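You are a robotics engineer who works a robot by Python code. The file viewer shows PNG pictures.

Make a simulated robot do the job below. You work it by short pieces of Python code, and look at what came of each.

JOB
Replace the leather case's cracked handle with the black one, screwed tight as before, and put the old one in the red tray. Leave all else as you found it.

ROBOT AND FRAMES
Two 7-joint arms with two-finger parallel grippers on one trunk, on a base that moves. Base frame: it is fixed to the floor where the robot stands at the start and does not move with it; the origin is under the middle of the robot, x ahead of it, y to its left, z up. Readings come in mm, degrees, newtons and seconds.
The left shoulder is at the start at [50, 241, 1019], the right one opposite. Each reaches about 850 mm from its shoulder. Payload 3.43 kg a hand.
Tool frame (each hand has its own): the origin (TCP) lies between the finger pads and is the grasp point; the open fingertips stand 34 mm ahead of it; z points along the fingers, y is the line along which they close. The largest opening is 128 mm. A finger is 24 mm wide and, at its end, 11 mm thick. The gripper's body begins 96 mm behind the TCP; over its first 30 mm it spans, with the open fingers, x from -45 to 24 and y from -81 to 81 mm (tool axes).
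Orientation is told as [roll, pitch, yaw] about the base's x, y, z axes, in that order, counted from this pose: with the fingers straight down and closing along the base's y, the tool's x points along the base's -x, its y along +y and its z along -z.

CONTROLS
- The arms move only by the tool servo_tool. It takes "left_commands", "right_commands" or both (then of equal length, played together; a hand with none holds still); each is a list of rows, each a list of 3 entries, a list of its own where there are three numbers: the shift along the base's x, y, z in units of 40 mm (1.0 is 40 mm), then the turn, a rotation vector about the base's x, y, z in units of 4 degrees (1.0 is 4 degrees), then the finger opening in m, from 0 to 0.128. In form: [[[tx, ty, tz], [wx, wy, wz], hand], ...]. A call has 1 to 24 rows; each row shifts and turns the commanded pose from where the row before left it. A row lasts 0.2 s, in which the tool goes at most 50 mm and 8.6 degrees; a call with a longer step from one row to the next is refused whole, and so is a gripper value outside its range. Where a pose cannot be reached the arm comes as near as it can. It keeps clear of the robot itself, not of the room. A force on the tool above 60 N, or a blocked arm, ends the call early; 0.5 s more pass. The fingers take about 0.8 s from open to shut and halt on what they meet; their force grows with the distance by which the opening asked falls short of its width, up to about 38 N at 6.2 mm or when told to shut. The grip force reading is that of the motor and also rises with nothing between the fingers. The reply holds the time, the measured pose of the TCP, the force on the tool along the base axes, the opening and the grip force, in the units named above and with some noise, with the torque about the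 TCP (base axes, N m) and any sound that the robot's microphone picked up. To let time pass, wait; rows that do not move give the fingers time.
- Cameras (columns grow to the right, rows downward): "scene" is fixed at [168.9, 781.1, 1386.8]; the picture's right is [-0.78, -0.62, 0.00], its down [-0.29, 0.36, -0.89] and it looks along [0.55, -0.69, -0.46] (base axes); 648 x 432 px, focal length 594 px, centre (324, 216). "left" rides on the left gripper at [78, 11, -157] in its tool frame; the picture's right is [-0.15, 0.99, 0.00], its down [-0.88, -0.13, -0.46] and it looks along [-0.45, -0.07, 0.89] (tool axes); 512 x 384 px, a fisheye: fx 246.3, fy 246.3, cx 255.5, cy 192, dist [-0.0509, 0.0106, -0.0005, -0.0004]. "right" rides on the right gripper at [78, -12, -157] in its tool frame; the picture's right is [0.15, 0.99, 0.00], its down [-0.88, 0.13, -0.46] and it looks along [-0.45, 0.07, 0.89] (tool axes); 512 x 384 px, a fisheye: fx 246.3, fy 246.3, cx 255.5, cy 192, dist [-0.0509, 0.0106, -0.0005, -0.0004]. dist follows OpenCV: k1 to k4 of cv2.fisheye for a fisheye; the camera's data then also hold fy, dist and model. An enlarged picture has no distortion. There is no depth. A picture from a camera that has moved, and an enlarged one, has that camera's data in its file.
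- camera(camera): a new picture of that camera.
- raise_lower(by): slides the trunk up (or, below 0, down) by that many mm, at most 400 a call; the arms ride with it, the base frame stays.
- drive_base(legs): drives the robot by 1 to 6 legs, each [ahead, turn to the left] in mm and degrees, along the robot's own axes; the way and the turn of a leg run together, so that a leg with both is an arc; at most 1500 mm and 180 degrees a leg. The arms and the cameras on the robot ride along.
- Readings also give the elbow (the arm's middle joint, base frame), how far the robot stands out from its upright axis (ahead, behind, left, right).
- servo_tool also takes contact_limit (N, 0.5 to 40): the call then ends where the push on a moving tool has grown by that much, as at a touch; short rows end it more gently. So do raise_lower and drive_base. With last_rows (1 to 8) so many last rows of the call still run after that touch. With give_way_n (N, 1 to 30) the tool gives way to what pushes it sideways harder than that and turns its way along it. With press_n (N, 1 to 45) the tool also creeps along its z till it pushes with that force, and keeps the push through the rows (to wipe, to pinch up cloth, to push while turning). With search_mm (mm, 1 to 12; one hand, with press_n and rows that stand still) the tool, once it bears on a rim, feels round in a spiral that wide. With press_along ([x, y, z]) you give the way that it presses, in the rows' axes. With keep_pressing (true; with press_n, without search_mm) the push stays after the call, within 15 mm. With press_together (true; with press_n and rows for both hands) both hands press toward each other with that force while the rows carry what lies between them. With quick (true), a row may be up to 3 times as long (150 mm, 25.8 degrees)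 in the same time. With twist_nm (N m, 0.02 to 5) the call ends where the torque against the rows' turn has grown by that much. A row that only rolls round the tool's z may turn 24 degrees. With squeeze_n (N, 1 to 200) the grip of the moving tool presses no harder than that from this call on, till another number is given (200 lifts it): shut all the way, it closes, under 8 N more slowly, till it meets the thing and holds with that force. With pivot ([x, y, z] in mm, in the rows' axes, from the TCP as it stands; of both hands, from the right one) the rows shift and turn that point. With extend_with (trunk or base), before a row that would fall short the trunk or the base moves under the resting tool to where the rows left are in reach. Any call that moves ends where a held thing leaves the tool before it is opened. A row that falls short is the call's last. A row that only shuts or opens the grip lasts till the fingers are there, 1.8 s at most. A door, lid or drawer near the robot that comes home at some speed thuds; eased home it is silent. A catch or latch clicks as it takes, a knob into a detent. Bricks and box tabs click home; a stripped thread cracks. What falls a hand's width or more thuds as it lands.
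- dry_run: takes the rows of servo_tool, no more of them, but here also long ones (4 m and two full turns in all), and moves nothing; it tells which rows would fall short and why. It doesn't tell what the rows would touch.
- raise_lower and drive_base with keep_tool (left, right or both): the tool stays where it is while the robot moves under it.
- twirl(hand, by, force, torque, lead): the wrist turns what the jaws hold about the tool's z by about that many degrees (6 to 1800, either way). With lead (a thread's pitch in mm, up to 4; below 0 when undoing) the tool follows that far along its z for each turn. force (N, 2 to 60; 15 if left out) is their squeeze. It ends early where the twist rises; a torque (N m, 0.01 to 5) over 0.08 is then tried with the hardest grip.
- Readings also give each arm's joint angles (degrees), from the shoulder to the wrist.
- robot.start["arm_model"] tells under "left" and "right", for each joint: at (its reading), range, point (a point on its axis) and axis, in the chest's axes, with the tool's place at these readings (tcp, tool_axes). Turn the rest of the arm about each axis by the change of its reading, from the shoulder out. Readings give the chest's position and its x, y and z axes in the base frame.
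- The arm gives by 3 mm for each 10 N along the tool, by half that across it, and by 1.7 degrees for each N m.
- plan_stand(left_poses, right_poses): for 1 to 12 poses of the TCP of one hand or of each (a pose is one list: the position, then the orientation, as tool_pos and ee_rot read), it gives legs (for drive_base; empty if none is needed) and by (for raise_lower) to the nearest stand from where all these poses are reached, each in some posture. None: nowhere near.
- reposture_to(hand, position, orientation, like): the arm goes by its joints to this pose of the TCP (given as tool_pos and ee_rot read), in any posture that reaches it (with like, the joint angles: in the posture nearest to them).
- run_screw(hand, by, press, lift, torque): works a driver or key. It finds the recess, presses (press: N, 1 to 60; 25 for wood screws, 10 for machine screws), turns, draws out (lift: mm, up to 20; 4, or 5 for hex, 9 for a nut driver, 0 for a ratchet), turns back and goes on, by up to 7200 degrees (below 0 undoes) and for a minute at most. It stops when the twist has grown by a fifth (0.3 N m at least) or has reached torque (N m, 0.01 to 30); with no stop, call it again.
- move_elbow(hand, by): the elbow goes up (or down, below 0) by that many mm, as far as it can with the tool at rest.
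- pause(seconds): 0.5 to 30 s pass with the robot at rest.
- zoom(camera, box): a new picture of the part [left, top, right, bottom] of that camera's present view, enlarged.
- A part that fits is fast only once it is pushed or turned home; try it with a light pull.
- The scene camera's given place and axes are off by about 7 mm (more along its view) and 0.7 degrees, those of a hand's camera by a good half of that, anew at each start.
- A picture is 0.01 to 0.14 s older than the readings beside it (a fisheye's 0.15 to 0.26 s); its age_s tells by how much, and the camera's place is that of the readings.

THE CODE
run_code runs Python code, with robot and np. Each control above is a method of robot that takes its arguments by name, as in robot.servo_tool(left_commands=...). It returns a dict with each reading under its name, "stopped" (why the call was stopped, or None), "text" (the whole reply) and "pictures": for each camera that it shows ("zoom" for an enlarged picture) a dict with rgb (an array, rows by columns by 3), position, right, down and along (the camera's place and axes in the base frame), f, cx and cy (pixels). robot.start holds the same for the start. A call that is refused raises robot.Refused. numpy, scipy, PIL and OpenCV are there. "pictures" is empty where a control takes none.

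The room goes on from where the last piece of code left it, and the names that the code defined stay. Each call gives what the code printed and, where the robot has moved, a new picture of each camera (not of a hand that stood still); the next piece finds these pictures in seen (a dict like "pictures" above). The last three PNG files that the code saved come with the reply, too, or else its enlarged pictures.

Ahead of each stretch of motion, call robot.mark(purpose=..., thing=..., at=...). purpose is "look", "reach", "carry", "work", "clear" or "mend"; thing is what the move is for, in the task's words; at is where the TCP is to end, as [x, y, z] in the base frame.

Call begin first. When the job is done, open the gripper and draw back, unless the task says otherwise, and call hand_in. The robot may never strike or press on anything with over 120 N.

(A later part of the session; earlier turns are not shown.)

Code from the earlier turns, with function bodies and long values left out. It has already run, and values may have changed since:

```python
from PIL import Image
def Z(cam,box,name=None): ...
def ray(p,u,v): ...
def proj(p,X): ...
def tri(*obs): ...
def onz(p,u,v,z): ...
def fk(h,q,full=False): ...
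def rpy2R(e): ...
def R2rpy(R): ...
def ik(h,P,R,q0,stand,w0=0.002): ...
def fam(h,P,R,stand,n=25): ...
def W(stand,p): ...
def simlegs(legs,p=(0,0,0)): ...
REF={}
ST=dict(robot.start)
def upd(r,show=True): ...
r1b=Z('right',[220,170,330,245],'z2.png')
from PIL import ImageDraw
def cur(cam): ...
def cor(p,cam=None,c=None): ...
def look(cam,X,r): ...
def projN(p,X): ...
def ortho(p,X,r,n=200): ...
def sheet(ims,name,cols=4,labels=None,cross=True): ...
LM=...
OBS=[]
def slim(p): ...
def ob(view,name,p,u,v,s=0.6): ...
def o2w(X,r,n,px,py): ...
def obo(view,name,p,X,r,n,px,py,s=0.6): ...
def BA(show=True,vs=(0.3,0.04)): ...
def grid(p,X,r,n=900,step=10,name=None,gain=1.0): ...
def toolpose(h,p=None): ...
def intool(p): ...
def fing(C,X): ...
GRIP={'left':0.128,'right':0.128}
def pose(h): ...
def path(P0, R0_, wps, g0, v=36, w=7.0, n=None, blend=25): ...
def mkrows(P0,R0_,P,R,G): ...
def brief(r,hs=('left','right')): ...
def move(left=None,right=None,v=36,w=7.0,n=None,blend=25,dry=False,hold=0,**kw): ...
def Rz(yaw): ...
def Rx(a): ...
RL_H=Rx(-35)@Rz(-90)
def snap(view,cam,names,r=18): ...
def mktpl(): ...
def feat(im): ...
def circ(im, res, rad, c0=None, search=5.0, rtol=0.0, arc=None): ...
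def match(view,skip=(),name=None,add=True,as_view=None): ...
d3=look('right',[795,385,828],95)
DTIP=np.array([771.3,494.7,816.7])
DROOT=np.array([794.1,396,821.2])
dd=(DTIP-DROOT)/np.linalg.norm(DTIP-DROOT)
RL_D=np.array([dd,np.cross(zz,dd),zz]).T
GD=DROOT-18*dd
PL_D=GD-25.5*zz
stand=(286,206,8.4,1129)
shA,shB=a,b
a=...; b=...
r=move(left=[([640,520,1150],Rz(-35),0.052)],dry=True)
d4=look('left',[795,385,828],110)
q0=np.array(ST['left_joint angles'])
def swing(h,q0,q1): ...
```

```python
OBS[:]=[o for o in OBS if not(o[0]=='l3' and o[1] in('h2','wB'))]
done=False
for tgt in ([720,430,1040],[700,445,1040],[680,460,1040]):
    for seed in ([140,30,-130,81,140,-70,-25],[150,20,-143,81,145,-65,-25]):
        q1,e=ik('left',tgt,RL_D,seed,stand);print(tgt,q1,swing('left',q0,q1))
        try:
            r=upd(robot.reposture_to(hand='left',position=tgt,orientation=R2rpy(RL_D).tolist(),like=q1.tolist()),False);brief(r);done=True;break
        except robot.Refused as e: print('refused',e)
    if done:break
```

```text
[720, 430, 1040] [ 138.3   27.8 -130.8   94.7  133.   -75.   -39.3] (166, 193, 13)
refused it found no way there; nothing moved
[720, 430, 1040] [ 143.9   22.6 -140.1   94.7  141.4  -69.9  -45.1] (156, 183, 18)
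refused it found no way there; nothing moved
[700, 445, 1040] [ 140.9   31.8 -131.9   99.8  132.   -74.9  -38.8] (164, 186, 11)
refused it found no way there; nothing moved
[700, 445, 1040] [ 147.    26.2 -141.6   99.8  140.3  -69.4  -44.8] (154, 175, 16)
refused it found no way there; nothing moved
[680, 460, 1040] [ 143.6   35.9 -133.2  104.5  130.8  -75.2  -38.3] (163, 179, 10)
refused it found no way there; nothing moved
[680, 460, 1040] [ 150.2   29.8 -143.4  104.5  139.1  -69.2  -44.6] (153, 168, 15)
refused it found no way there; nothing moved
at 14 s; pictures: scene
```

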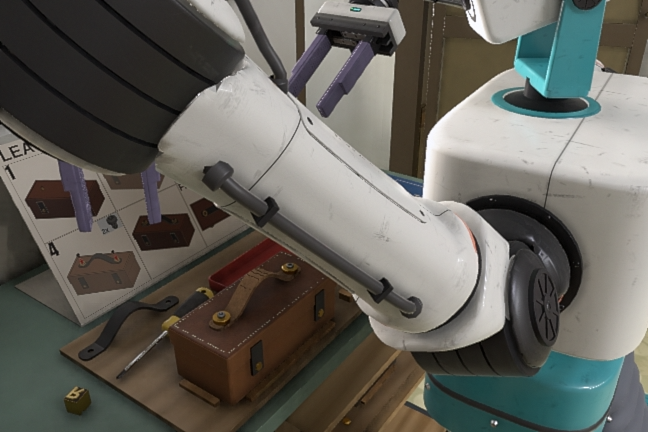

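```python
cands=[]
for tgt in ([640,520,1150],[640,450,1150],[600,450,1100],[650,400,1080],[600,400,1050],[700,380,1000],[560,450,1050],[780,390,960],[700,450,1150],[650,600,1100]):
    for R in (RL_D,Rz(-35)):
        for seed in ([140,30,-130,81,140,-70,-25],[160,20,-143,81,145,-65,-25]):
            q1,e=ik('left',tgt,R,seed,stand)
            if e<.5:cands.append((swing('left',q0,q1),tgt,R2rpy(R).round(1).tolist(),q1))
for c in sorted(cands,key=lambda c:c[0][0]):print(c)
```

```text
((118, 142, 7), [600, 400, 1050], [0.0, 0.0, -35.0], array([ 165.2,   19.8, -145.3,  119.4,  152. ,  -62.1,    2.3]))
((125, 149, 2), [600, 400, 1050], [0.0, -2.5, -77.0], array([ 160.8,   27.5, -139.7,  120.2,  145.1,  -64.6,  -33.6]))
((130, 154, 1), [600, 400, 1050], [0.0, 0.0, -35.0], array([ 156.7,   29. , -134.2,  119.4,  140.5,  -69.1,   13.7]))
((131, 159, 14), [650, 400, 1080], [0.0, 0.0, -35.0], array([ 160. ,   17.4, -144. ,  105.8,  152.8,  -69.4,   -1.8]))
((131, 172, 58), [650, 600, 1100], [0.0, 0.0, -35.0], array([ 158.3,   47.8, -146. ,   97.4,  129. ,  -89.9,  -15.5]))
((132, 139, 4), [560, 450, 1050], [0.0, 0.0, -35.0], array([ 169. ,   35.9, -145.7,  128. ,  141.3,  -69. ,    7.1]))
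((132, 172, 55), [650, 600, 1100], [0.0, -2.5, -77.0], array([ 158.5,   49.4, -146. ,   97. ,  129.9,  -89.6,  -58.4]))
((134, 159, 0), [600, 400, 1050], [0.0, -2.5, -77.0], array([ 152.5,   34.5, -129.3,  120.2,  136.3,  -71.1,  -25. ]))
((134, 141, 2), [560, 450, 1050], [0.0, -2.5, -77.0], array([ 169. ,   39. , -145.8,  128.4,  140.7,  -68.8,  -35.1]))
((135, 168, 13), [700, 380, 1000], [0.0, 0.0, -35.0], array([ 146.9,    9.7, -146. ,  100.7,  150.3,  -58.6,   -1.2]))
((135, 175, 56), [650, 600, 1100], [0.0, 0.0, -35.0], array([ 155.6,   50.2, -141.2,   97.4,  126.4,  -92.3,  -13.6]))
((136, 164, 8), [650, 400, 1080], [0.0, -2.5, -77.0], array([ 156.2,   24. , -138.1,  106.6,  146.8,  -71.2,  -38.9]))
((137, 148, 14), [600, 450, 1100], [0.0, 0.0, -35.0], array([ 168.7,   29.6, -146. ,  114.4,  148.1,  -75.3,   -1.4]))
((138, 177, 53), [650, 600, 1100], [0.0, -2.5, -77.0], array([ 153.9,   53. , -138.2,   97. ,  125.9,  -93.4,  -55.4]))
((139, 146, 1), [560, 450, 1050], [0.0, 0.0, -35.0], array([ 162.4,   42.4, -137.2,  128. ,  135.4,  -74.7,   13.8]))
((140, 152, 10), [600, 450, 1100], [0.0, -2.5, -77.0], array([ 166.5,   34.7, -142.6,  114.8,  145.3,  -76.5,  -40.8]))
((140, 171, 7), [650, 400, 1080], [0.0, 0.0, -35.0], array([ 152.4,   25.3, -132.8,  105.8,  141.9,  -75.3,    7.8]))
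((142, 176, 7), [700, 380, 1000], [0.0, -2.5, -77.0], array([ 143. ,   16.8, -139.7,  101.7,  142.2,  -60.7,  -37.8]))
((144, 157, 8), [600, 450, 1100], [0.0, 0.0, -35.0], array([ 161.2,   37.3, -135.1,  114.4,  140.1,  -81.3,    7. ]))
((144, 177, 4), [650, 400, 1080], [0.0, -2.5, -77.0], array([ 148.3,   30.5, -127.1,  106.6,  137.6,  -77.2,  -30.8]))
((145, 162, 43), [640, 450, 1150], [0.0, 0.0, -35.0], array([ 166.2,   23.5, -146. ,   99.2,  152.8,  -82.9,   -8.4]))
((145, 158, 7), [600, 450, 1100], [0.0, -2.5, -77.0], array([ 161.4,   39.3, -135.4,  114.8,  140.4,  -80.4,  -35.6]))
((145, 152, 0), [560, 450, 1050], [0.0, -2.5, -77.0], array([ 157.8,   48.2, -131.7,  128.4,  132.3,  -77.6,  -25.5]))
((147, 183, 6), [700, 380, 1000], [0.0, 0.0, -35.0], array([ 140.4,   17.5, -135.8,  100.7,  137.5,  -64.7,    8.3]))
((150, 168, 41), [640, 450, 1150], [0.0, -2.5, -77.0], array([ 162.5,   29.8, -139.4,   99.7,  148. ,  -84.8,  -45.7]))
((153, 172, 44), [640, 450, 1150], [0.0, 0.0, -35.0], array([ 159.8,   30.4, -135.1,   99.2,  144.5,  -87.7,   -0.4]))
((155, 174, 42), [640, 450, 1150], [0.0, -2.5, -77.0], array([ 157.9,   33.8, -132.1,   99.7,  143. ,  -88. ,  -40.9]))
((156, 193, 2), [700, 380, 1000], [0.0, -2.5, -77.0], array([ 135. ,   24. , -128.1,  101.7,  130.1,  -68.1,  -29.2]))
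((156, 181, 65), [700, 450, 1150], [0.0, 0.0, -35.0], array([ 157. ,   17.9, -146. ,   85.5,  152.9,  -84.5,  -12.8]))
((161, 187, 63), [700, 450, 1150], [0.0, -2.5, -77.0], array([ 153.6,   23.9, -138.8,   86.1,  147.5,  -86.1,  -50.5]))
((165, 191, 66), [700, 450, 1150], [0.0, 0.0, -35.0], array([ 151.9,   23.7, -135.9,   85.5,  144.4,  -88.5,   -6.2]))
((166, 166, 62), [640, 520, 1150], [0.0, 0.0, -35.0], array([ 164.6,   34.7, -146. ,   97.7,  142.8,  -88.8,  -11.2]))
((167, 167, 60), [640, 520, 1150], [0.0, -2.5, -77.0], array([ 164.5,   36.8, -145.6,   97.8,  143.2,  -88.5,  -53.4]))
((168, 194, 63), [700, 450, 1150], [0.0, -2.5, -77.0], array([ 149.6,   27.5, -131.4,   86.1,  141.8,  -89.2,  -46.1]))
((169, 199, 25), [780, 390, 960], [0.0, 0.0, -35.0], array([ 131.8,    6.6, -146. ,   81.5,  147. ,  -61.9,   -6.3]))
((171, 171, 62), [640, 520, 1150], [0.0, 0.0, -35.0], array([ 161.3,   38.2, -140.1,   97.7,  139.1,  -91.6,   -7.7]))
((173, 205, 18), [780, 390, 960], [0.0, -2.5, -77.0], array([ 129.6,   11.5, -141. ,   82.6,  141.7,  -62.5,  -45.8]))
((175, 175, 59), [640, 520, 1150], [0.0, -2.5, -77.0], array([ 158.1,   42.7, -134.5,   97.8,  136.6,  -93.6,  -47.4]))
((182, 214, 18), [780, 390, 960], [0.0, 0.0, -35.0], array([ 126.7,   12.7, -135.7,   81.5,  134.7,  -67. ,    0.7]))
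((186, 218, 13), [780, 390, 960], [0.0, -2.5, -77.0], array([ 124.4,   16.7, -131.2,   82.6,  130.8,  -67.7,  -39.8]))
at 14 s; pictures: none, as the robot has not moved
```

```python
done=False
for tgt in ([700,380,1030],[650,400,1080],[600,400,1050],[640,450,1150],[650,600,1100]):
    for seed in ([150,20,-143,81,145,-65,-25],):
        q1,e=ik('left',tgt,RL_D,seed,stand);print(tgt,q1,swing('left',q0,q1))
        try:
            r=upd(robot.reposture_to(hand='left',position=tgt,orientation=R2rpy(RL_D).tolist(),like=q1.tolist()),False);brief(r);done=True;break
        except robot.Refused as e: print('refused',e)
    if done:break
```

```text
[700, 380, 1030] [ 144.6   18.1 -137.2   99.5  143.   -65.9  -38.1] (143, 180, 8)
refused it found no way there; nothing moved
[650, 400, 1080] [ 155.    25.2 -136.4  106.6  145.2  -72.1  -37.4] (137, 166, 7)
refused it found no way there; nothing moved
[600, 400, 1050] [ 159.4   28.9 -137.9  120.2  143.4  -65.7  -31.9] (127, 151, 1)
refused it found no way there; nothing moved
[640, 450, 1150] [ 162.5   29.9 -139.3   99.7  147.9  -84.8  -45.6] (150, 168, 41)
refused it found no way there; nothing moved
[650, 600, 1100] [ 158.5   49.4 -146.    97.   129.9  -89.6  -58.4] (132, 172, 55)
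t 20.4 stopped: None chest z 1129.7
  left [652.2, 600.18, 1100.36] [-0.06, -2.58, -76.97] F [0.1, 0.2, 0.8] M [-0.02, 0.02, 0.0] gap 52.0 gf 0.1 q [155.0, 52.0, -140.1, 96.6, 127.0, -92.7, -56.4]
  right [689.54, 169.18, 1160.82] [0.32, 54.8, -89.98] F [0.3, -0.6, -1.3] M [0.01, 0.02, 0.03] gap 59.0 gf 0.0 q [125.1, 63.5, -98.3, 115.6, -38.5, 55.5, -33.0]
at 20 s; pictures: scene, left
```

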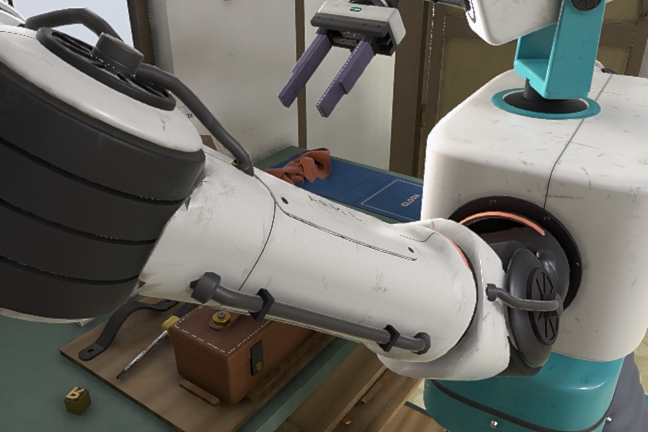

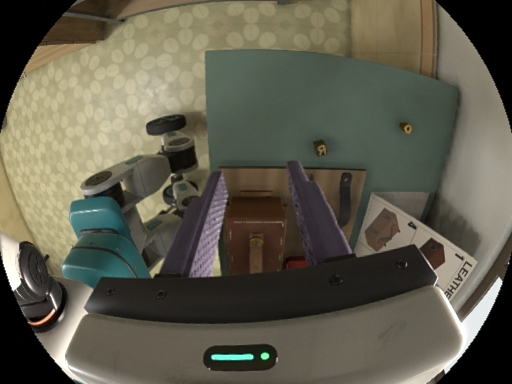

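```python
snap('l4','left',['sFL','sBL','A','k1']);print(match('l4'))
def go(**kw):
    d={k:v for k,v in kw.items() if k in('left','right','v','w','n','blend')}
    r=move(dry=True,**d)
    if 'every row' not in r['text']: raise RuntimeError('not in reach')
    return move(**kw)
r=go(left=[(PL_D+[0,0,130],RL_D,0.05),(PL_D+[0,0,50],None,None)],blend=45)
snap('l5','left',[k for k in LM if k[0]!='w']);print(match('l5',name='z2.png',add=False))
d5=look('left',GD,110)
def overlay(p,pts,name=None,lines=(),scale=2,corr=True,gain=1.0):
    im=Image.fromarray(np.clip(p['rgb']*float(gain),0,255).astype(np.uint8));im=im.resize((im.width*scale,im.height*scale),Image.BICUBIC);d=ImageDraw.Draw(im);pc=cor(p) if corr else p
    for X in pts:
        u,v=(projN(pc,np.array(X,float))+.5)*scale-.5;d.line([u-6,v,u+6,v],fill=(0,255,0));d.line([u,v-6,u,v+6],fill=(0,255,0))
    for L in lines:
        d.line([tuple(x) for x in (projN(pc,np.array(L,float))+.5)*scale-.5],fill=(255,0,255))
    if name:im.save(name)
    return np.array(im)
def foot(P,R,g,z=34,t=11): return [[P+R@np.array([x,s*y,z]) for x,y in((12,g/2),(-12,g/2),(-12,g/2+t),(12,g/2+t),(12,g/2))] for s in(1,-1)]
overlay(d5,[DTIP,DROOT,GD,DROOT-104*dd],'z1.png',foot(PL_D,RL_D,50));
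```

```text
{'sFL': [0.2, 0.9, 1.0], 'sBL': [0.2, 0.7, 1.0], 'k1': [0.27, 0.39, 4.47], 'wA': [0.21, 0.9, 11.52]}
12 rows; every row is in reach
t 23.2 stopped: None chest z 1129.8
  >> left joints allow a turn about the tool's z of: [140.0, -220.0]
  left [794.97, 378.1, 898.23] [-0.2, -2.53, -76.99] F [0.3, 0.7, 0.0] M [-0.02, 0.01, 0.0] gap 52.0 gf 0.1 q [111.1, 17.2, -123.0, 78.6, 118.2, -68.0, -35.3]
{'sBL': [0.4, -0.4, 1.0], 'h2': [3.9, -2.4, 3.05], 'k1': [0.12, -0.6, 4.55], 'sFL': [1.3, -0.1, 1.0], 'wA': [0.75, 0.03, 11.38]}
at 23 s; pictures: scene, left, z2.png, z1.png
```

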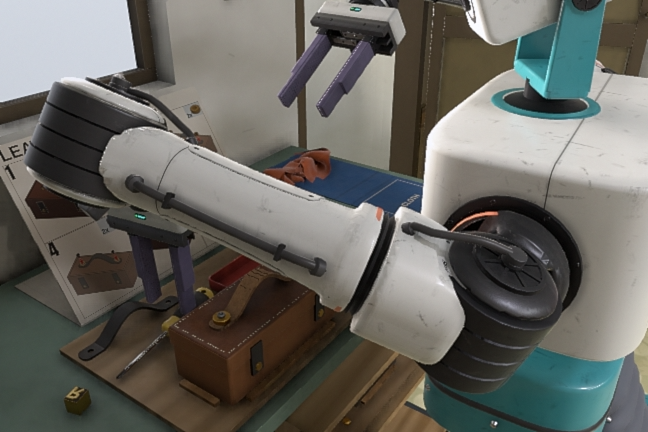

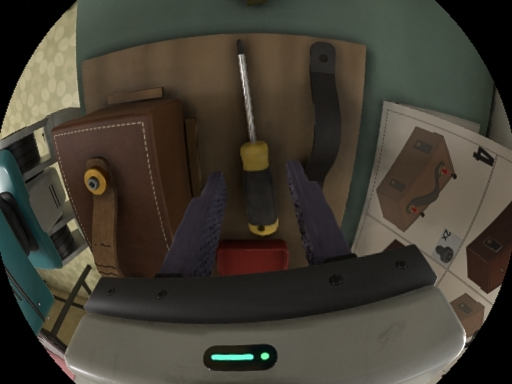

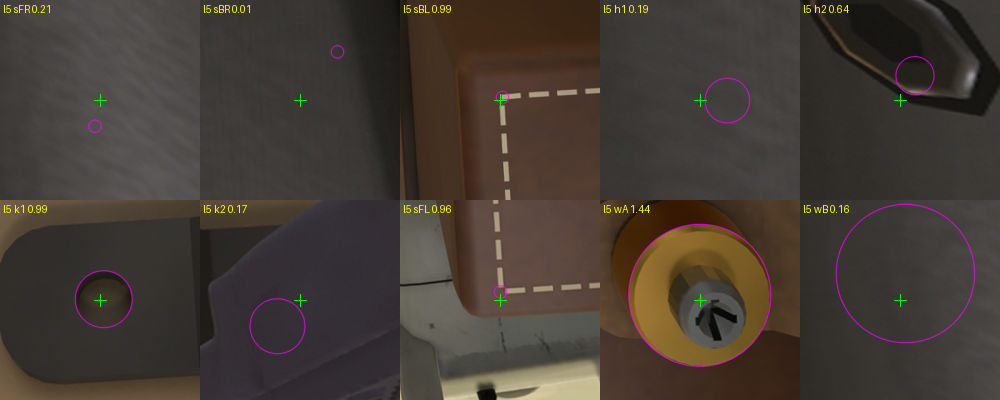

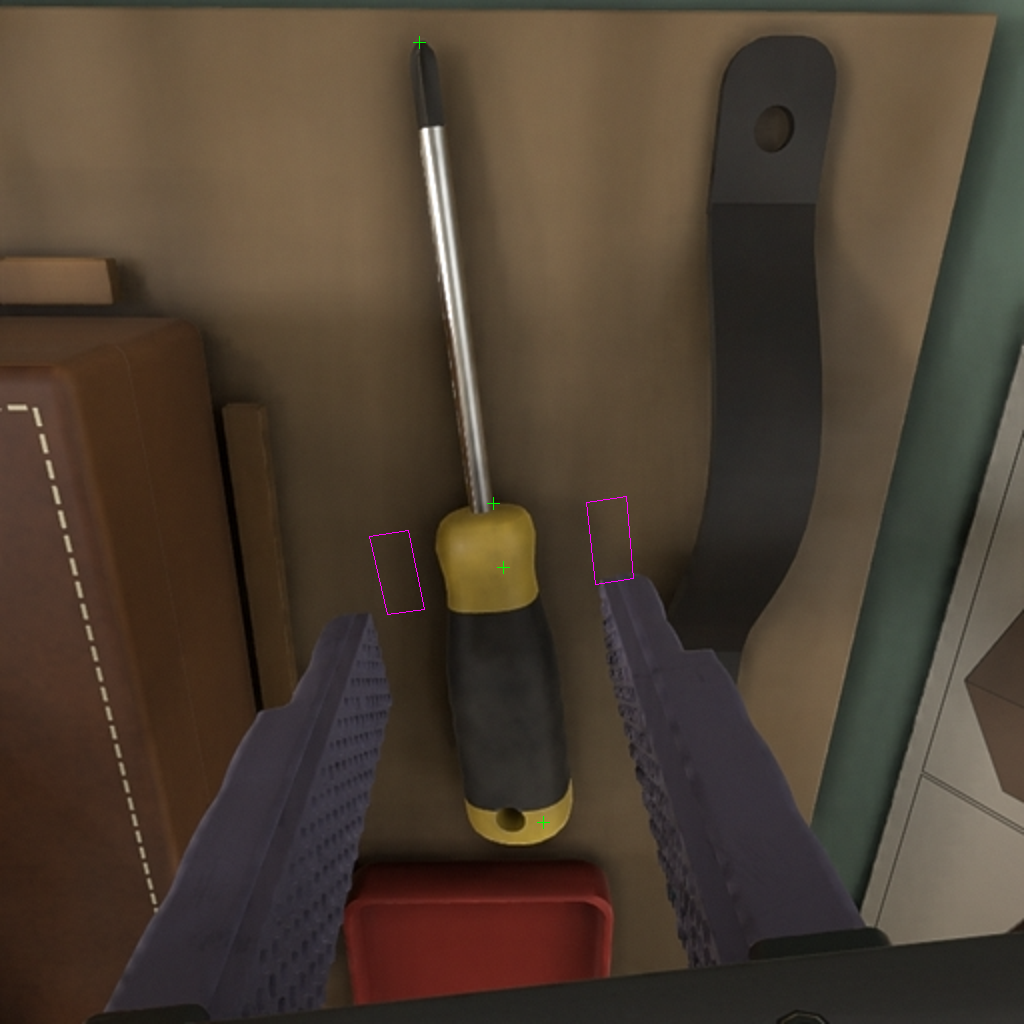

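```python
match('l5',skip=('h2','h1','k2','wB','sFR','sBR'));BA(show=False,vs=(.5,.08))
def plane(p,a,b):
    o,d1=ray(p,*a);_,d2=ray(p,*b);n=np.cross(d1,d2);return o,n/np.linalg.norm(n)
def line3(pl):
    N=np.array([n for o,n in pl]);c=np.array([n@o for o,n in pl]);d=np.linalg.svd(N)[2][-1];return N,c,d
pl=[plane(cor(d5),(215.75,62.75),(239.9,255.75)),plane(cor(r1b),(439,209.5),(260,202.5)),plane(cor(d3),(198.25,72.25),(233.75,231.25)),plane(cor(REF['drv']),(160,376),(326,218))]
N,c,_=line3(pl)
def aty(y):
    s=np.linalg.lstsq(N[:,[0,2]],c-N[:,1]*y,rcond=None)[0];X=np.array([s[0],y,s[1]]);print(X,N@X-c);return X
a=aty(480);b=aty(395);dd=(a-b)/np.linalg.norm(a-b)
def online(p,u,v,a,d):
    o,e=ray(p,u,v);t=np.linalg.lstsq(np.array([d,-e]).T,o-a,rcond=None)[0];return a+t[0]*d
print('tip',online(cor(d5),211,21,a,dd),online(cor(r1b),470,210,a,dd),'root',online(cor(d5),240,256,a,dd),online(cor(r1b),260,202.5,a,dd),'butt',online(cor(r1b),41,186,a,dd))
DTIP=online(cor(d5),211,21,a,dd);DROOT=online(cor(d5),240,254,a,dd)
zz=np.array([0,0,-1.]);zz-=dd*(zz@dd);zz/=np.linalg.norm(zz);RL_D=np.array([dd,np.cross(zz,dd),zz]).T;print(R2rpy(RL_D))
def ring(c,ax,r):
    u=np.cross(ax,[1,0.1,0.2]);u/=np.linalg.norm(u);v=np.cross(ax,u);return [c+r*(np.cos(t)*u+np.sin(t)*v) for t in np.linspace(0,2*np.pi,40)]
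rings=[ring(DROOT-s*dd,dd,r) for s,r in((8,13.5),(22,12),(86,16.5))]
overlay(d5,[DTIP,DROOT,DROOT-102*dd],'z1.png',rings);overlay(r1b,[DTIP,DROOT,DROOT-102*dd],'z2.png',rings);overlay(d4,[DTIP,DROOT,DROOT-102*dd],'z3.png',rings);
```

```text
[774.8 480.  816.8] [-0.2  0.2  0.2 -0.3]
[791.1 395.  825. ] [-0.3  1.4 -0.4 -0.8]
tip [771.9 495.  815.3] [771.9 495.2 815.3] root [791.2 394.7 825. ] [791.2 394.8 825. ] butt [810.4 294.8 834.6]
[ -0.   -5.4 -79.1]
at 23 s; pictures: z1.png, z2.png, z3.png
```

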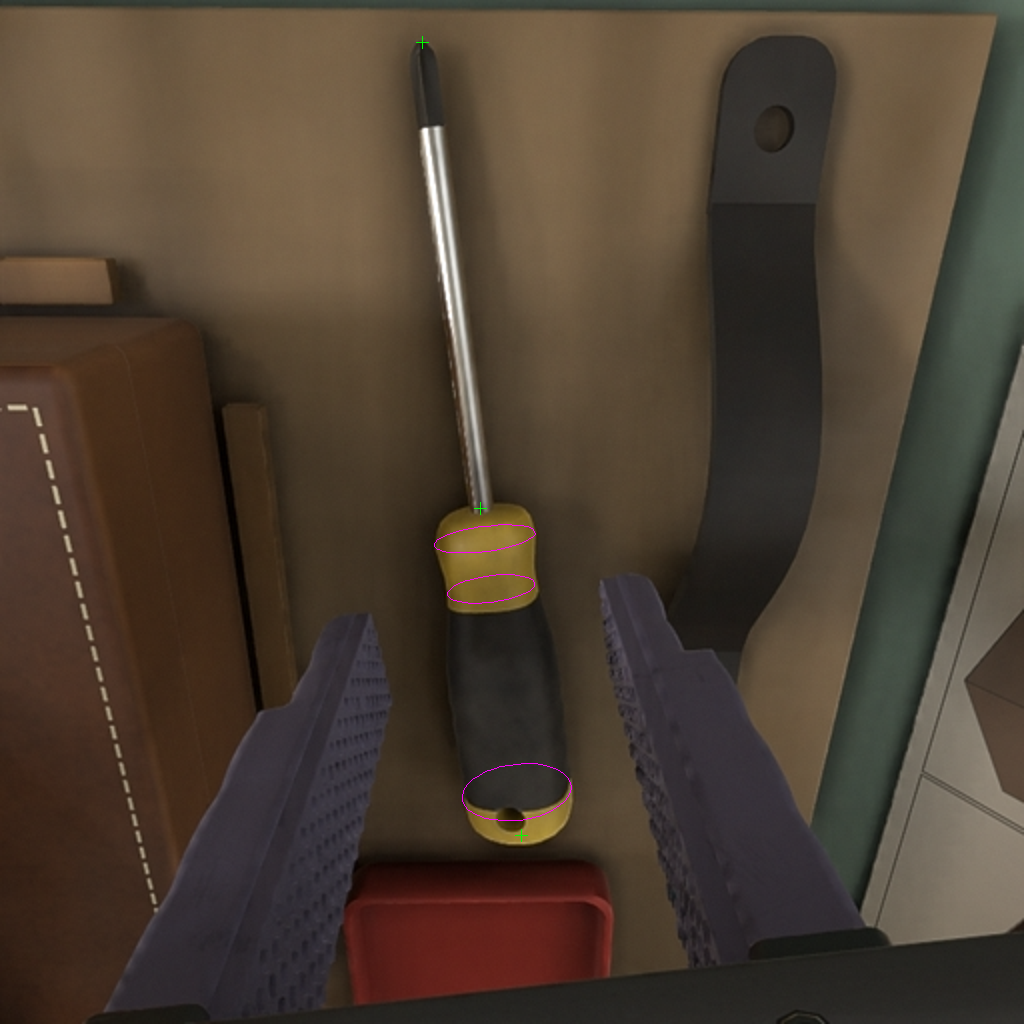

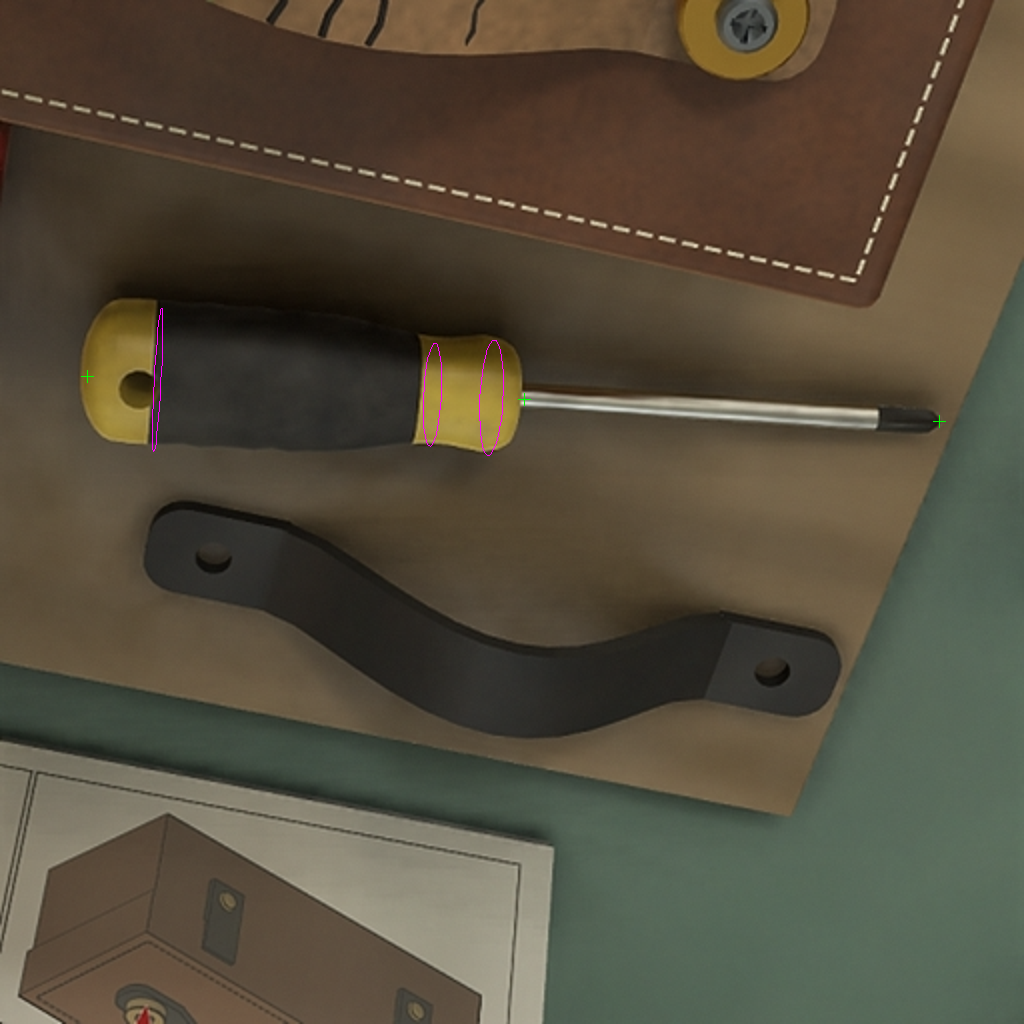

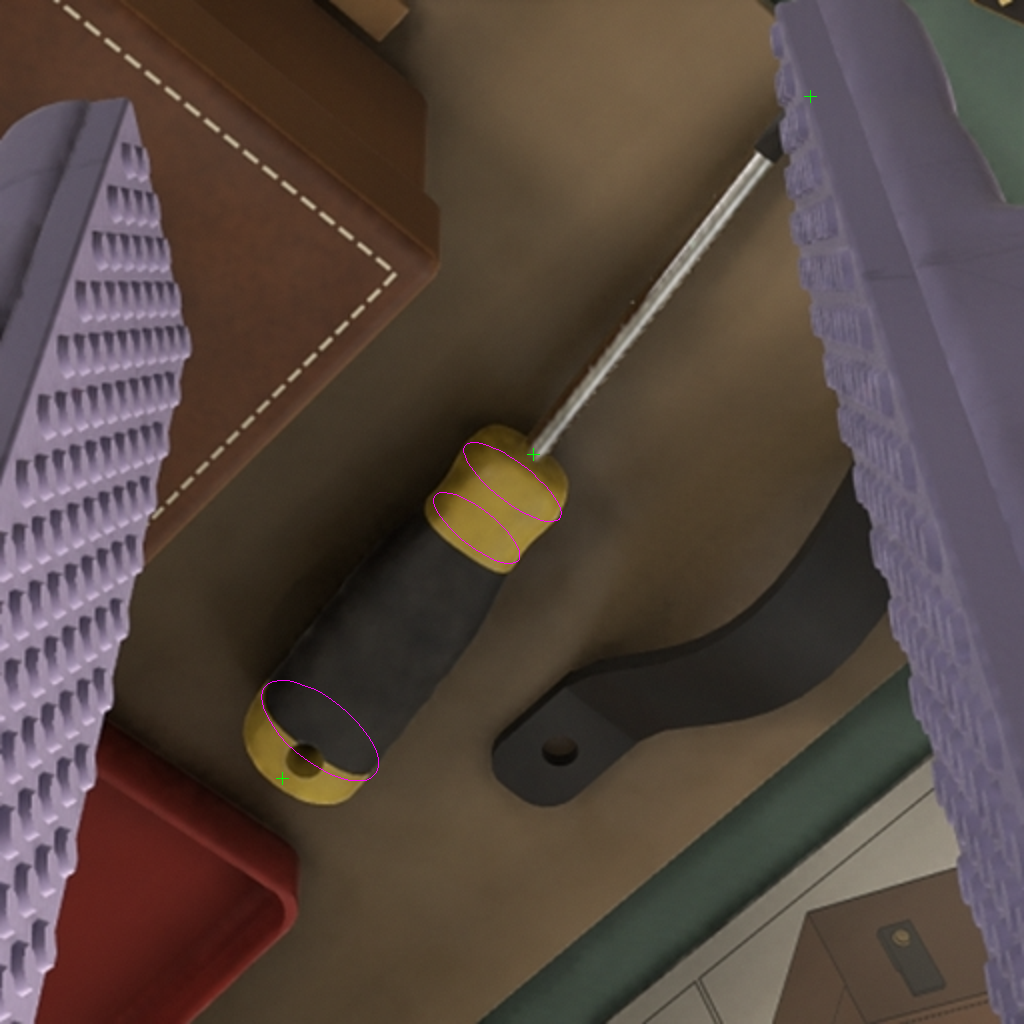

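```python
DROOT=DROOT+[0,0,-0.7];dd=(DTIP-DROOT)/np.linalg.norm(DTIP-DROOT)
zz=np.array([0,0,-1.]);zz-=dd*(zz@dd);zz/=np.linalg.norm(zz);RL_D=np.array([dd,np.cross(zz,dd),zz]).T
GD=DROOT-17*dd;PL_D=GD-23*zz;print(GD,PL_D,R2rpy(RL_D))
def grip(h,g,rows=1,**kw):
    r=upd(robot.servo_tool(**{h+'_commands':[[[0,0,0],[0,0,0],g]]*rows},**kw),False);GRIP[h]=g;brief(r,[h]);return r
robot.mark(purpose='reach',thing='screwdriver',at=PL_D.round(1).tolist())
r=go(left=[(PL_D,RL_D,None)],v=16)
if not r['stopped'] and np.linalg.norm(r['left_contact_force'])<4:
    r=grip('left',0.0)
    PICK_D=pose('left')
d6=look('left',GD,90);overlay(d6,[DTIP,DROOT,DROOT-102*dd],'z1.png');
```

```text
[794.2 379.  825.7] [793.8 381.  848.6] [  0.   -5.  -79.1]
5 rows; every row is in reach
t 24.5 stopped: None chest z 1127.4
  >> left joints allow a turn about the tool's z of: [130.0, -220.0]
  left [795.08, 382.96, 847.93] [0.42, -4.78, -79.19] F [0.2, -0.1, 2.2] M [0.0, 0.06, -0.03] gap 52.1 gf 0.3 q [106.2, 18.7, -124.8, 79.6, 115.3, -61.1, -37.8]
t 25.5 stopped: None chest z 1127.4
  >> left joints allow a turn about the tool's z of: [130.0, -220.0]
  left [793.54, 382.55, 848.01] [0.15, -5.11, -79.24] F [-2.8, 0.3, 3.3] M [0.05, 0.07, 0.0] gap 26.1 gf 37.8 q [106.0, 18.9, -124.6, 79.6, 115.4, -61.2, -38.1]
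at 26 s; pictures: scene, left, z1.png
```

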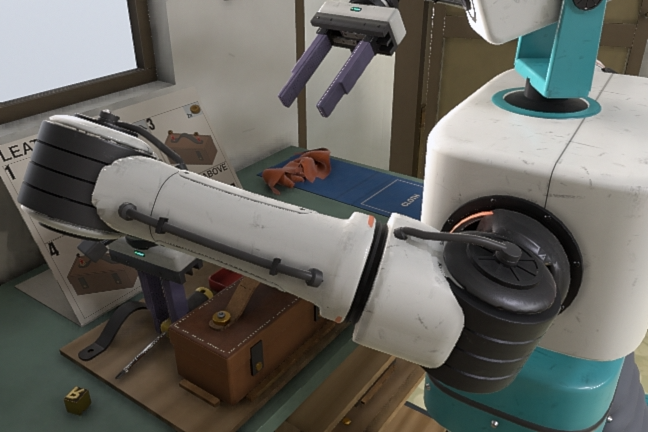

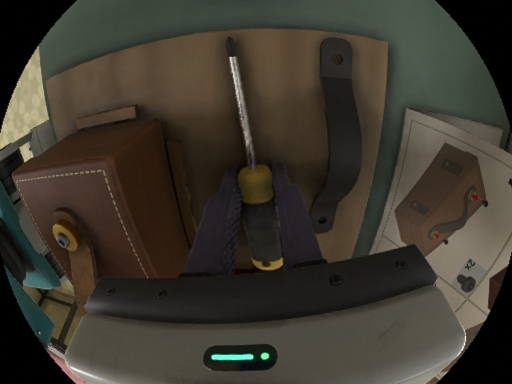

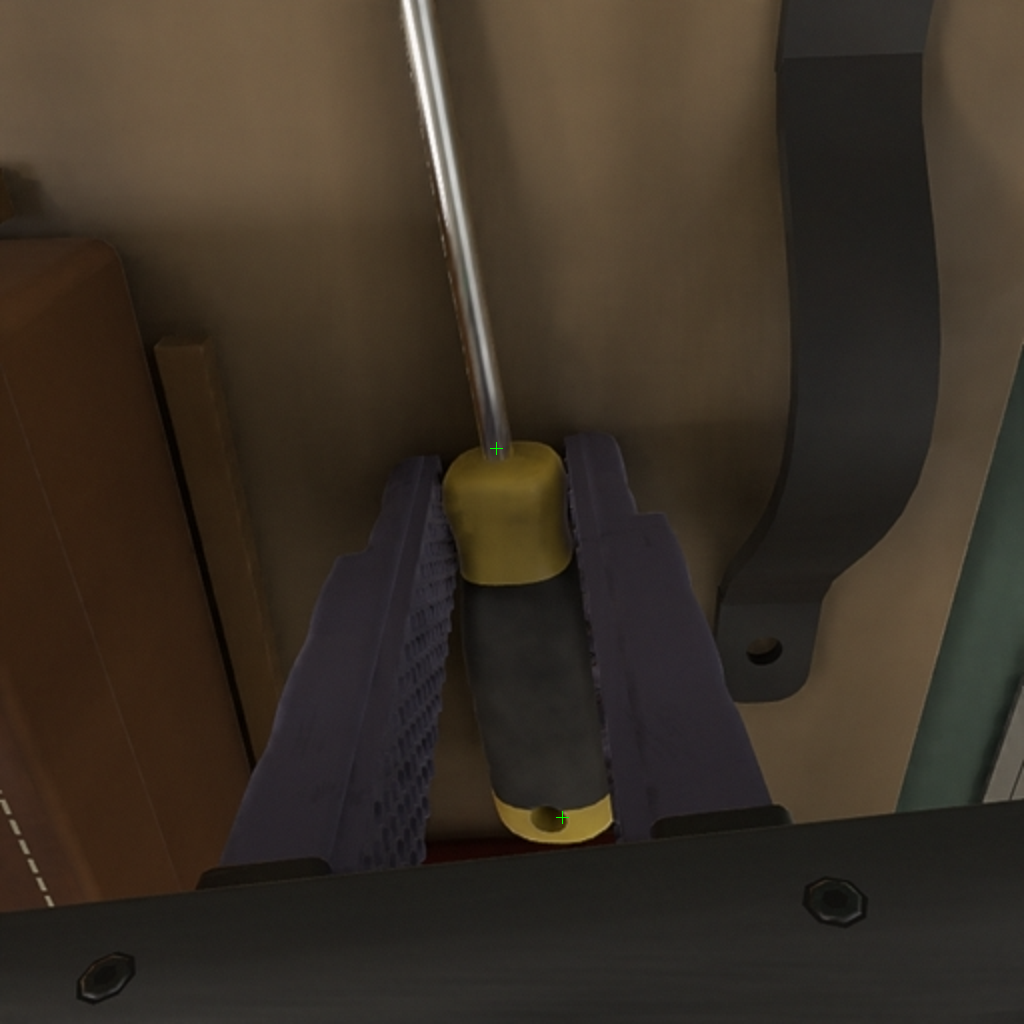

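```python
H=np.array([700,390,1070.]);ax=RL_H[:,0];RR_G=np.array([[1.,0,0],np.cross(ax,[1.,0,0]),ax]).T
AXP=H+23*RL_H[:,2]
robot.mark(purpose='carry',thing='screwdriver, to pass it to the right hand',at=H.tolist())
r=go(left=[(PL_D+[0,0,150],None,None),(H,RL_H,None)],right=[(AXP-145*ax,RR_G,0.052)],blend=50,v=28,w=6.5)
cur('left');cur('right');PLn,RLn=pose('left');PRn,RRn=pose('right')
Ax=PLn+23*RLn[:,2];xl=RLn[:,0]
hl=look('left',Ax+15*xl,125);hr=look('right',Ax-30*xl,90)
pts=[Ax+117*xl,Ax+15*xl,Ax-88*xl]
overlay(hl,pts,'z1.png',[[Ax+130*xl,Ax-100*xl]],gain=1.3);overlay(hr,pts,'z2.png',[[Ax+130*xl,Ax-100*xl]],gain=1.3);
```

```text
16 rows; every row is in reach
t 29.2 stopped: None chest z 1127.4
  >> left joints allow a turn about the tool's z of: [130.0, -240.0]
  >> right joints allow a turn about the tool's z of: [160.0, -250.0]
  left [700.63, 388.43, 1070.82] [0.21, -34.93, -89.9] F [-0.4, 0.4, -0.9] M [-0.01, 0.0, -0.02] gap 26.1 gf 37.7 q [120.2, 49.1, -106.0, 98.7, 137.8, -72.5, -53.9]
  right [701.05, 258.79, 1134.34] [-55.51, 0.07, 179.93] F [-0.2, -0.4, 0.5] M [0.0, -0.01, -0.02] gap 52.9 gf 0.0 q [136.1, 44.7, -119.3, 113.2, -25.2, 35.5, 47.7]
at 29 s; pictures: scene, right, left, z1.png, z2.png
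```

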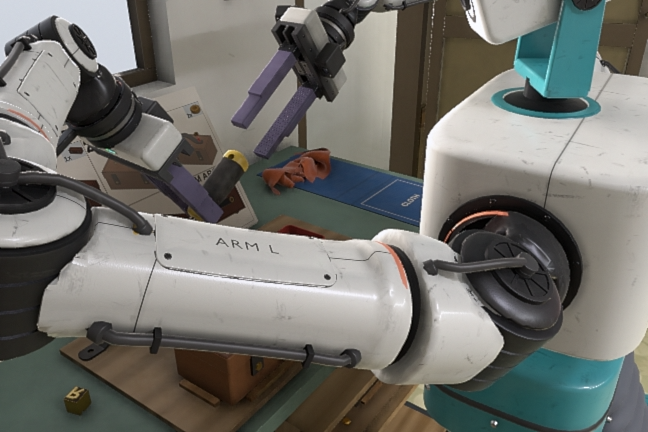

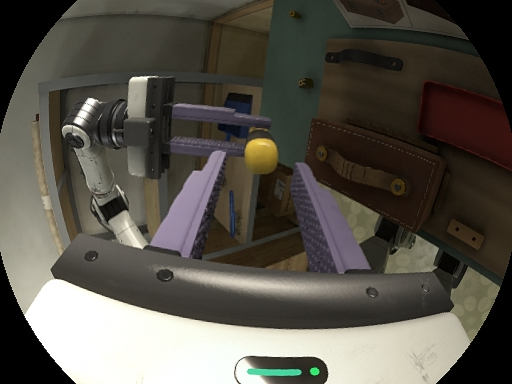

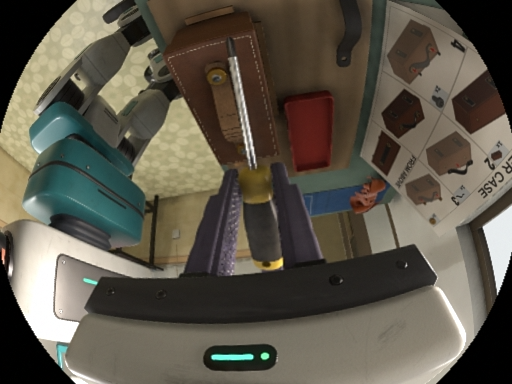

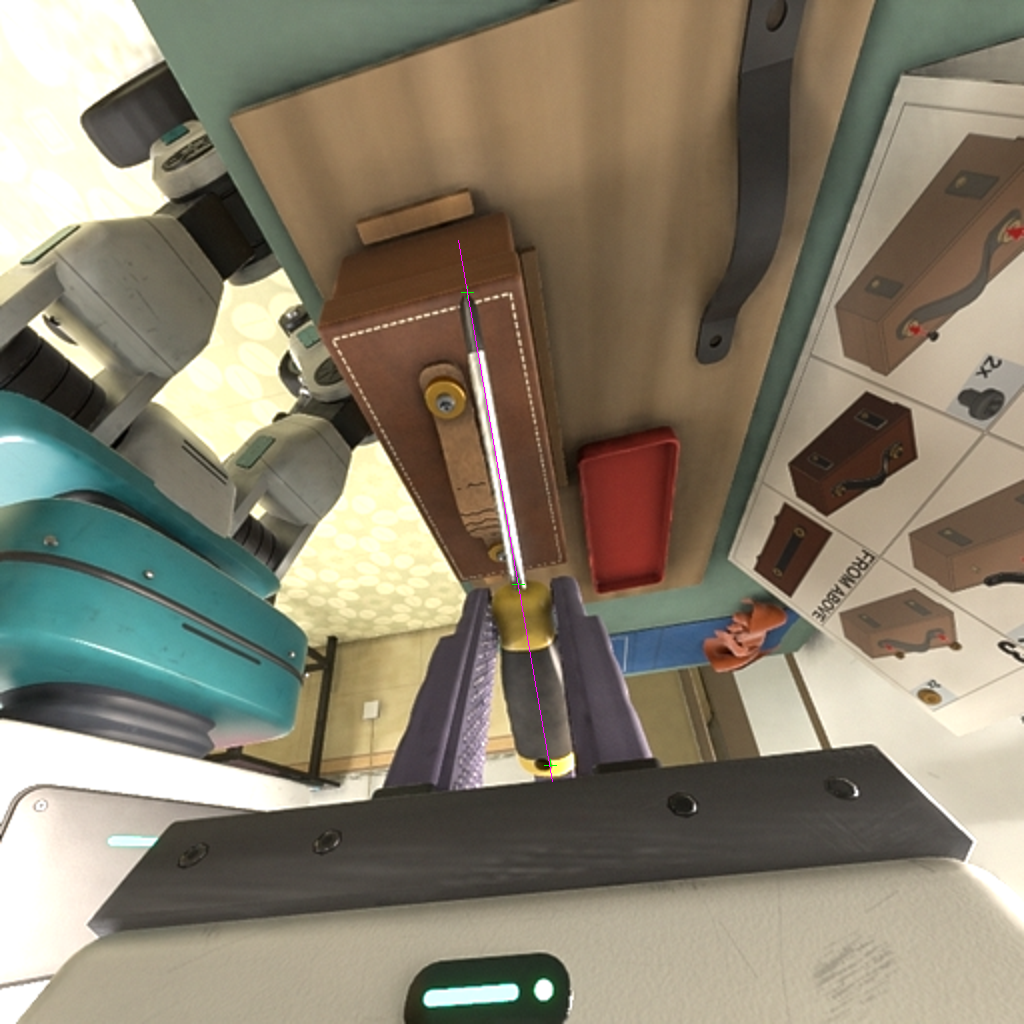

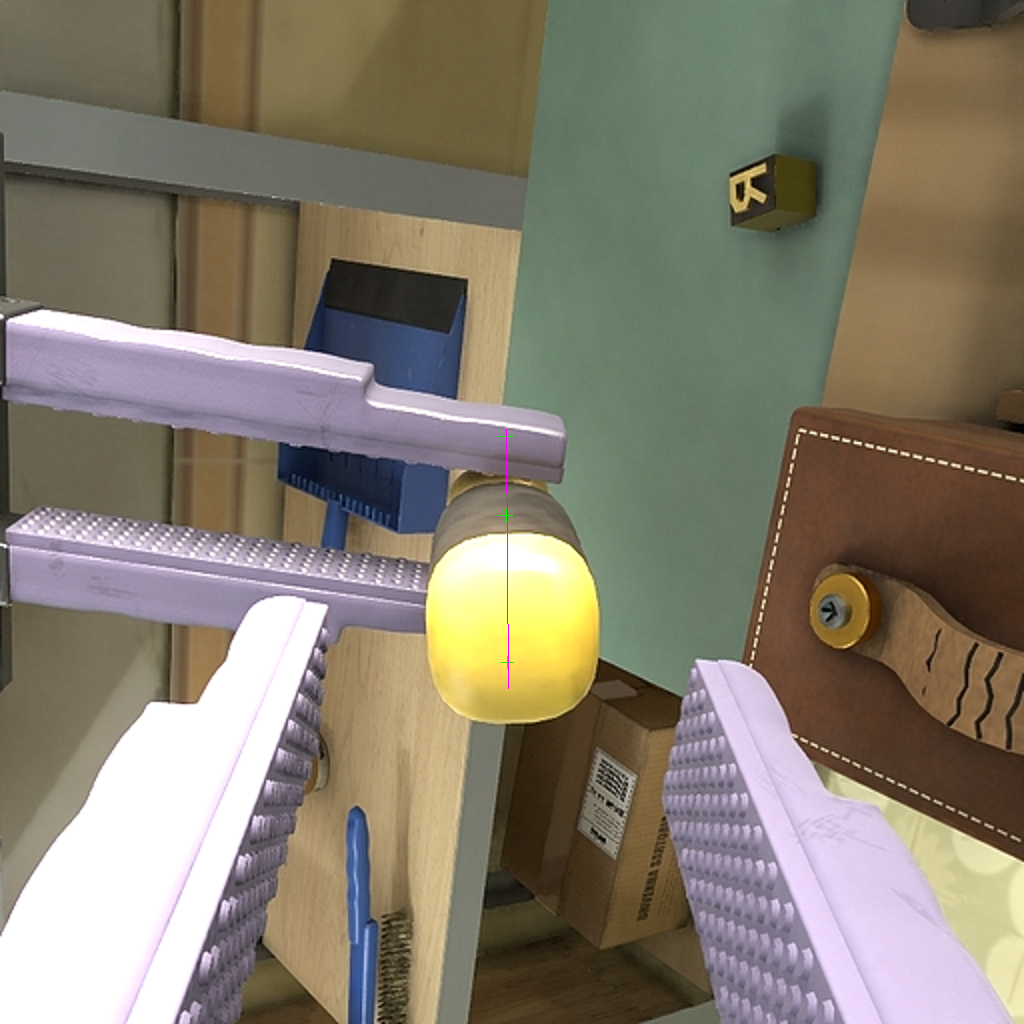

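```python
snap('l6','left',['sFL','sBL','sFR','sBR','A','k1','k2']);print(match('l6'))
snap('r6','right',['sFL','sBL','sFR','sBR','A','B','k1','k2','h1','h2']);print(match('r6',name='z3.png'))
BA(vs=(.5,.08))
col=PLn+21.6*RLn[:,2]+7*xl;butt=PLn+23.8*RLn[:,2]-78*xl;a2=(col-butt)/np.linalg.norm(col-butt)
xr=RLn[:,1];RR_G=np.array([xr,np.cross(a2,xr),a2]).T;PR_G=col-57*a2
print(PR_G,R2rpy(RR_G))
robot.mark(purpose='reach',thing='screwdriver handle, from behind',at=PR_G.round(1).tolist())
r=go(right=[(PR_G,RR_G,None)],v=22)
cur('left');PRn,RRn=pose('right');PLn,RLn=pose('left');print(PLn,R2rpy(RLn))
hl=look('left',Ax-30*xl,50);hr=look('right',PRn,60)
lines=[[PRn+RRn@[0,0,z] for z in(-60,170)]]+foot(PRn,RRn,52.9)
overlay(hl,[],'z1.png',lines,gain=1.3);overlay(hr,[],'z2.png',lines);
```

```text
{'sFL': [1.1, -2.4, 1.0], 'sBL': [1.2, -3.1, 1.0], 'sFR': [-0.2, -3.7, 1.0], 'sBR': [0.1, -5.1, 1.0], 'k2': [0.84, -2.91, 4.25], 'wA': [0.81, -3.0, 11.52]}
{'sBL': [-0.3, 3.2, 1.0], 'sFR': [-0.5, 2.1, 1.0], 'sBR': [-0.4, 2.1, 1.0], 'k1': [0.12, 4.05, 4.47], 'k2': [-0.15, 3.15, 4.55], 'h1': [-0.6, 2.82, 3.28], 'h2': [-0.6, 2.73, 3.28], 'wA': [-0.45, 2.79, 11.52], 'wB': [-0.21, 1.98, 11.3]}
scene [-5.25, 0.28, -7.72, -0.57, -0.4, -0.05] +- [1.2, 1.25, 1.0, 0.08, 0.08, 0.06]
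left [0.68, -4.84, -0.63, 0.35, -0.39, 0.35] +- [0.3, 0.3, 0.43, 0.05, 0.06, 0.06]
right [-2.05, 0.35, 12.34, 0.32, -0.31, -0.24] +- [0.28, 0.27, 0.49, 0.05, 0.05, 0.07]
A [668.4 388.4 912.9] +- [0.3 0.3 0.5]
B [677.7 243.  912.9] +- [0.4 0.4 0.5]
bBL [895.9 509.4 811.6] +- [0.6 0.5 0.7]
bFL [586.8 490.1 811.5] +- [0.4 0.4 0.7]
bFR [620.  -27.7 811.6] +- [0.6 0.8 0.7]
h1 [647.  101.3 824.6] +- [0.4 0.5 0.6]
h2 [644.7 137.1 824.6] +- [0.4 0.5 0.6]
k1 [850.8 485.3 816.6] +- [0.4 0.4 0.6]
k2 [859.9 340.  816.5] +- [0.4 0.4 0.6]
sBL [713.6 431.1 897.6] +- [0.3 0.3 0.4]
sBR [728.1 206.5 897.8] +- [0.3 0.4 0.5]
sFL [618.2 425.3 897.5] +- [0.3 0.3 0.4]
sFR [632.5 200.2 897.7] +- [0.3 0.4 0.4]
wA [668.5 388.5 908.1] +- [0.3 0.3 0.4]
wB [677.8 243.2 908.1] +- [0.3 0.3 0.4]
l0 [0.76, -0.05, 1.06, -0.19, -0.04, -0.12] rms mrad 2.29 []
l1 [0.49, 0.14, -0.07, -0.03, -0.03, 0.05] rms mrad 0.29 []
l2 [-0.22, -0.02, 0.15, -0.04, 0.01, 0.05] rms mrad 0.19 []
l3 [0.19, 0.64, 0.55, 0.02, -0.02, 0.12] rms mrad 0.4 []
l4 [-0.09, 0.43, 0.09, -0.07, -0.03, -0.03] rms mrad 0.2 []
l5 [0.23, -0.04, -0.35, 0.0, -0.06, -0.06] rms mrad 0.15 []
l6 [-1.01, -0.58, -0.78, 0.11, 0.05, -0.12] rms mrad 0.79 ['k2']
r0 [-0.21, 1.18, -0.83, -0.11, -0.06, -0.3] rms mrad 1.15 []
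r1 [0.19, 0.12, -0.18, -0.03, 0.03, 0.01] rms mrad 0.18 []
r2 [-0.56, -0.22, 0.17, -0.04, -0.08, 0.01] rms mrad 0.29 []
r3 [-0.04, 0.01, -0.17, 0.11, -0.08, -0.05] rms mrad 0.45 []
r6 [0.22, 0.28, -0.08, -0.02, 0.1, 0.03] rms mrad 0.19 []
s [-0.0, 0.0, -0.0, -0.0, -0.0, -0.0] rms mrad 0.53 []
[ 700.8  334.2 1080.5] [ -56.6    0.2 -179.8]
6 rows; every row is in reach
t 30.9 stopped: None chest z 1127.4
  >> right joints allow a turn about the tool's z of: [190.0, -250.0]
  right [700.16, 334.14, 1081.38] [-56.02, 0.1, -179.9] F [0.5, 0.2, 0.4] M [0.01, 0.02, -0.01] gap 52.9 gf 0.1 q [128.2, 31.4, -119.5, 111.3, -27.1, 21.4, 48.8]
[ 700.3  388.5 1070.9] [  0.2 -34.9 -89.9]
at 31 s; pictures: scene, right, z3.png, z1.png, z2.png
```

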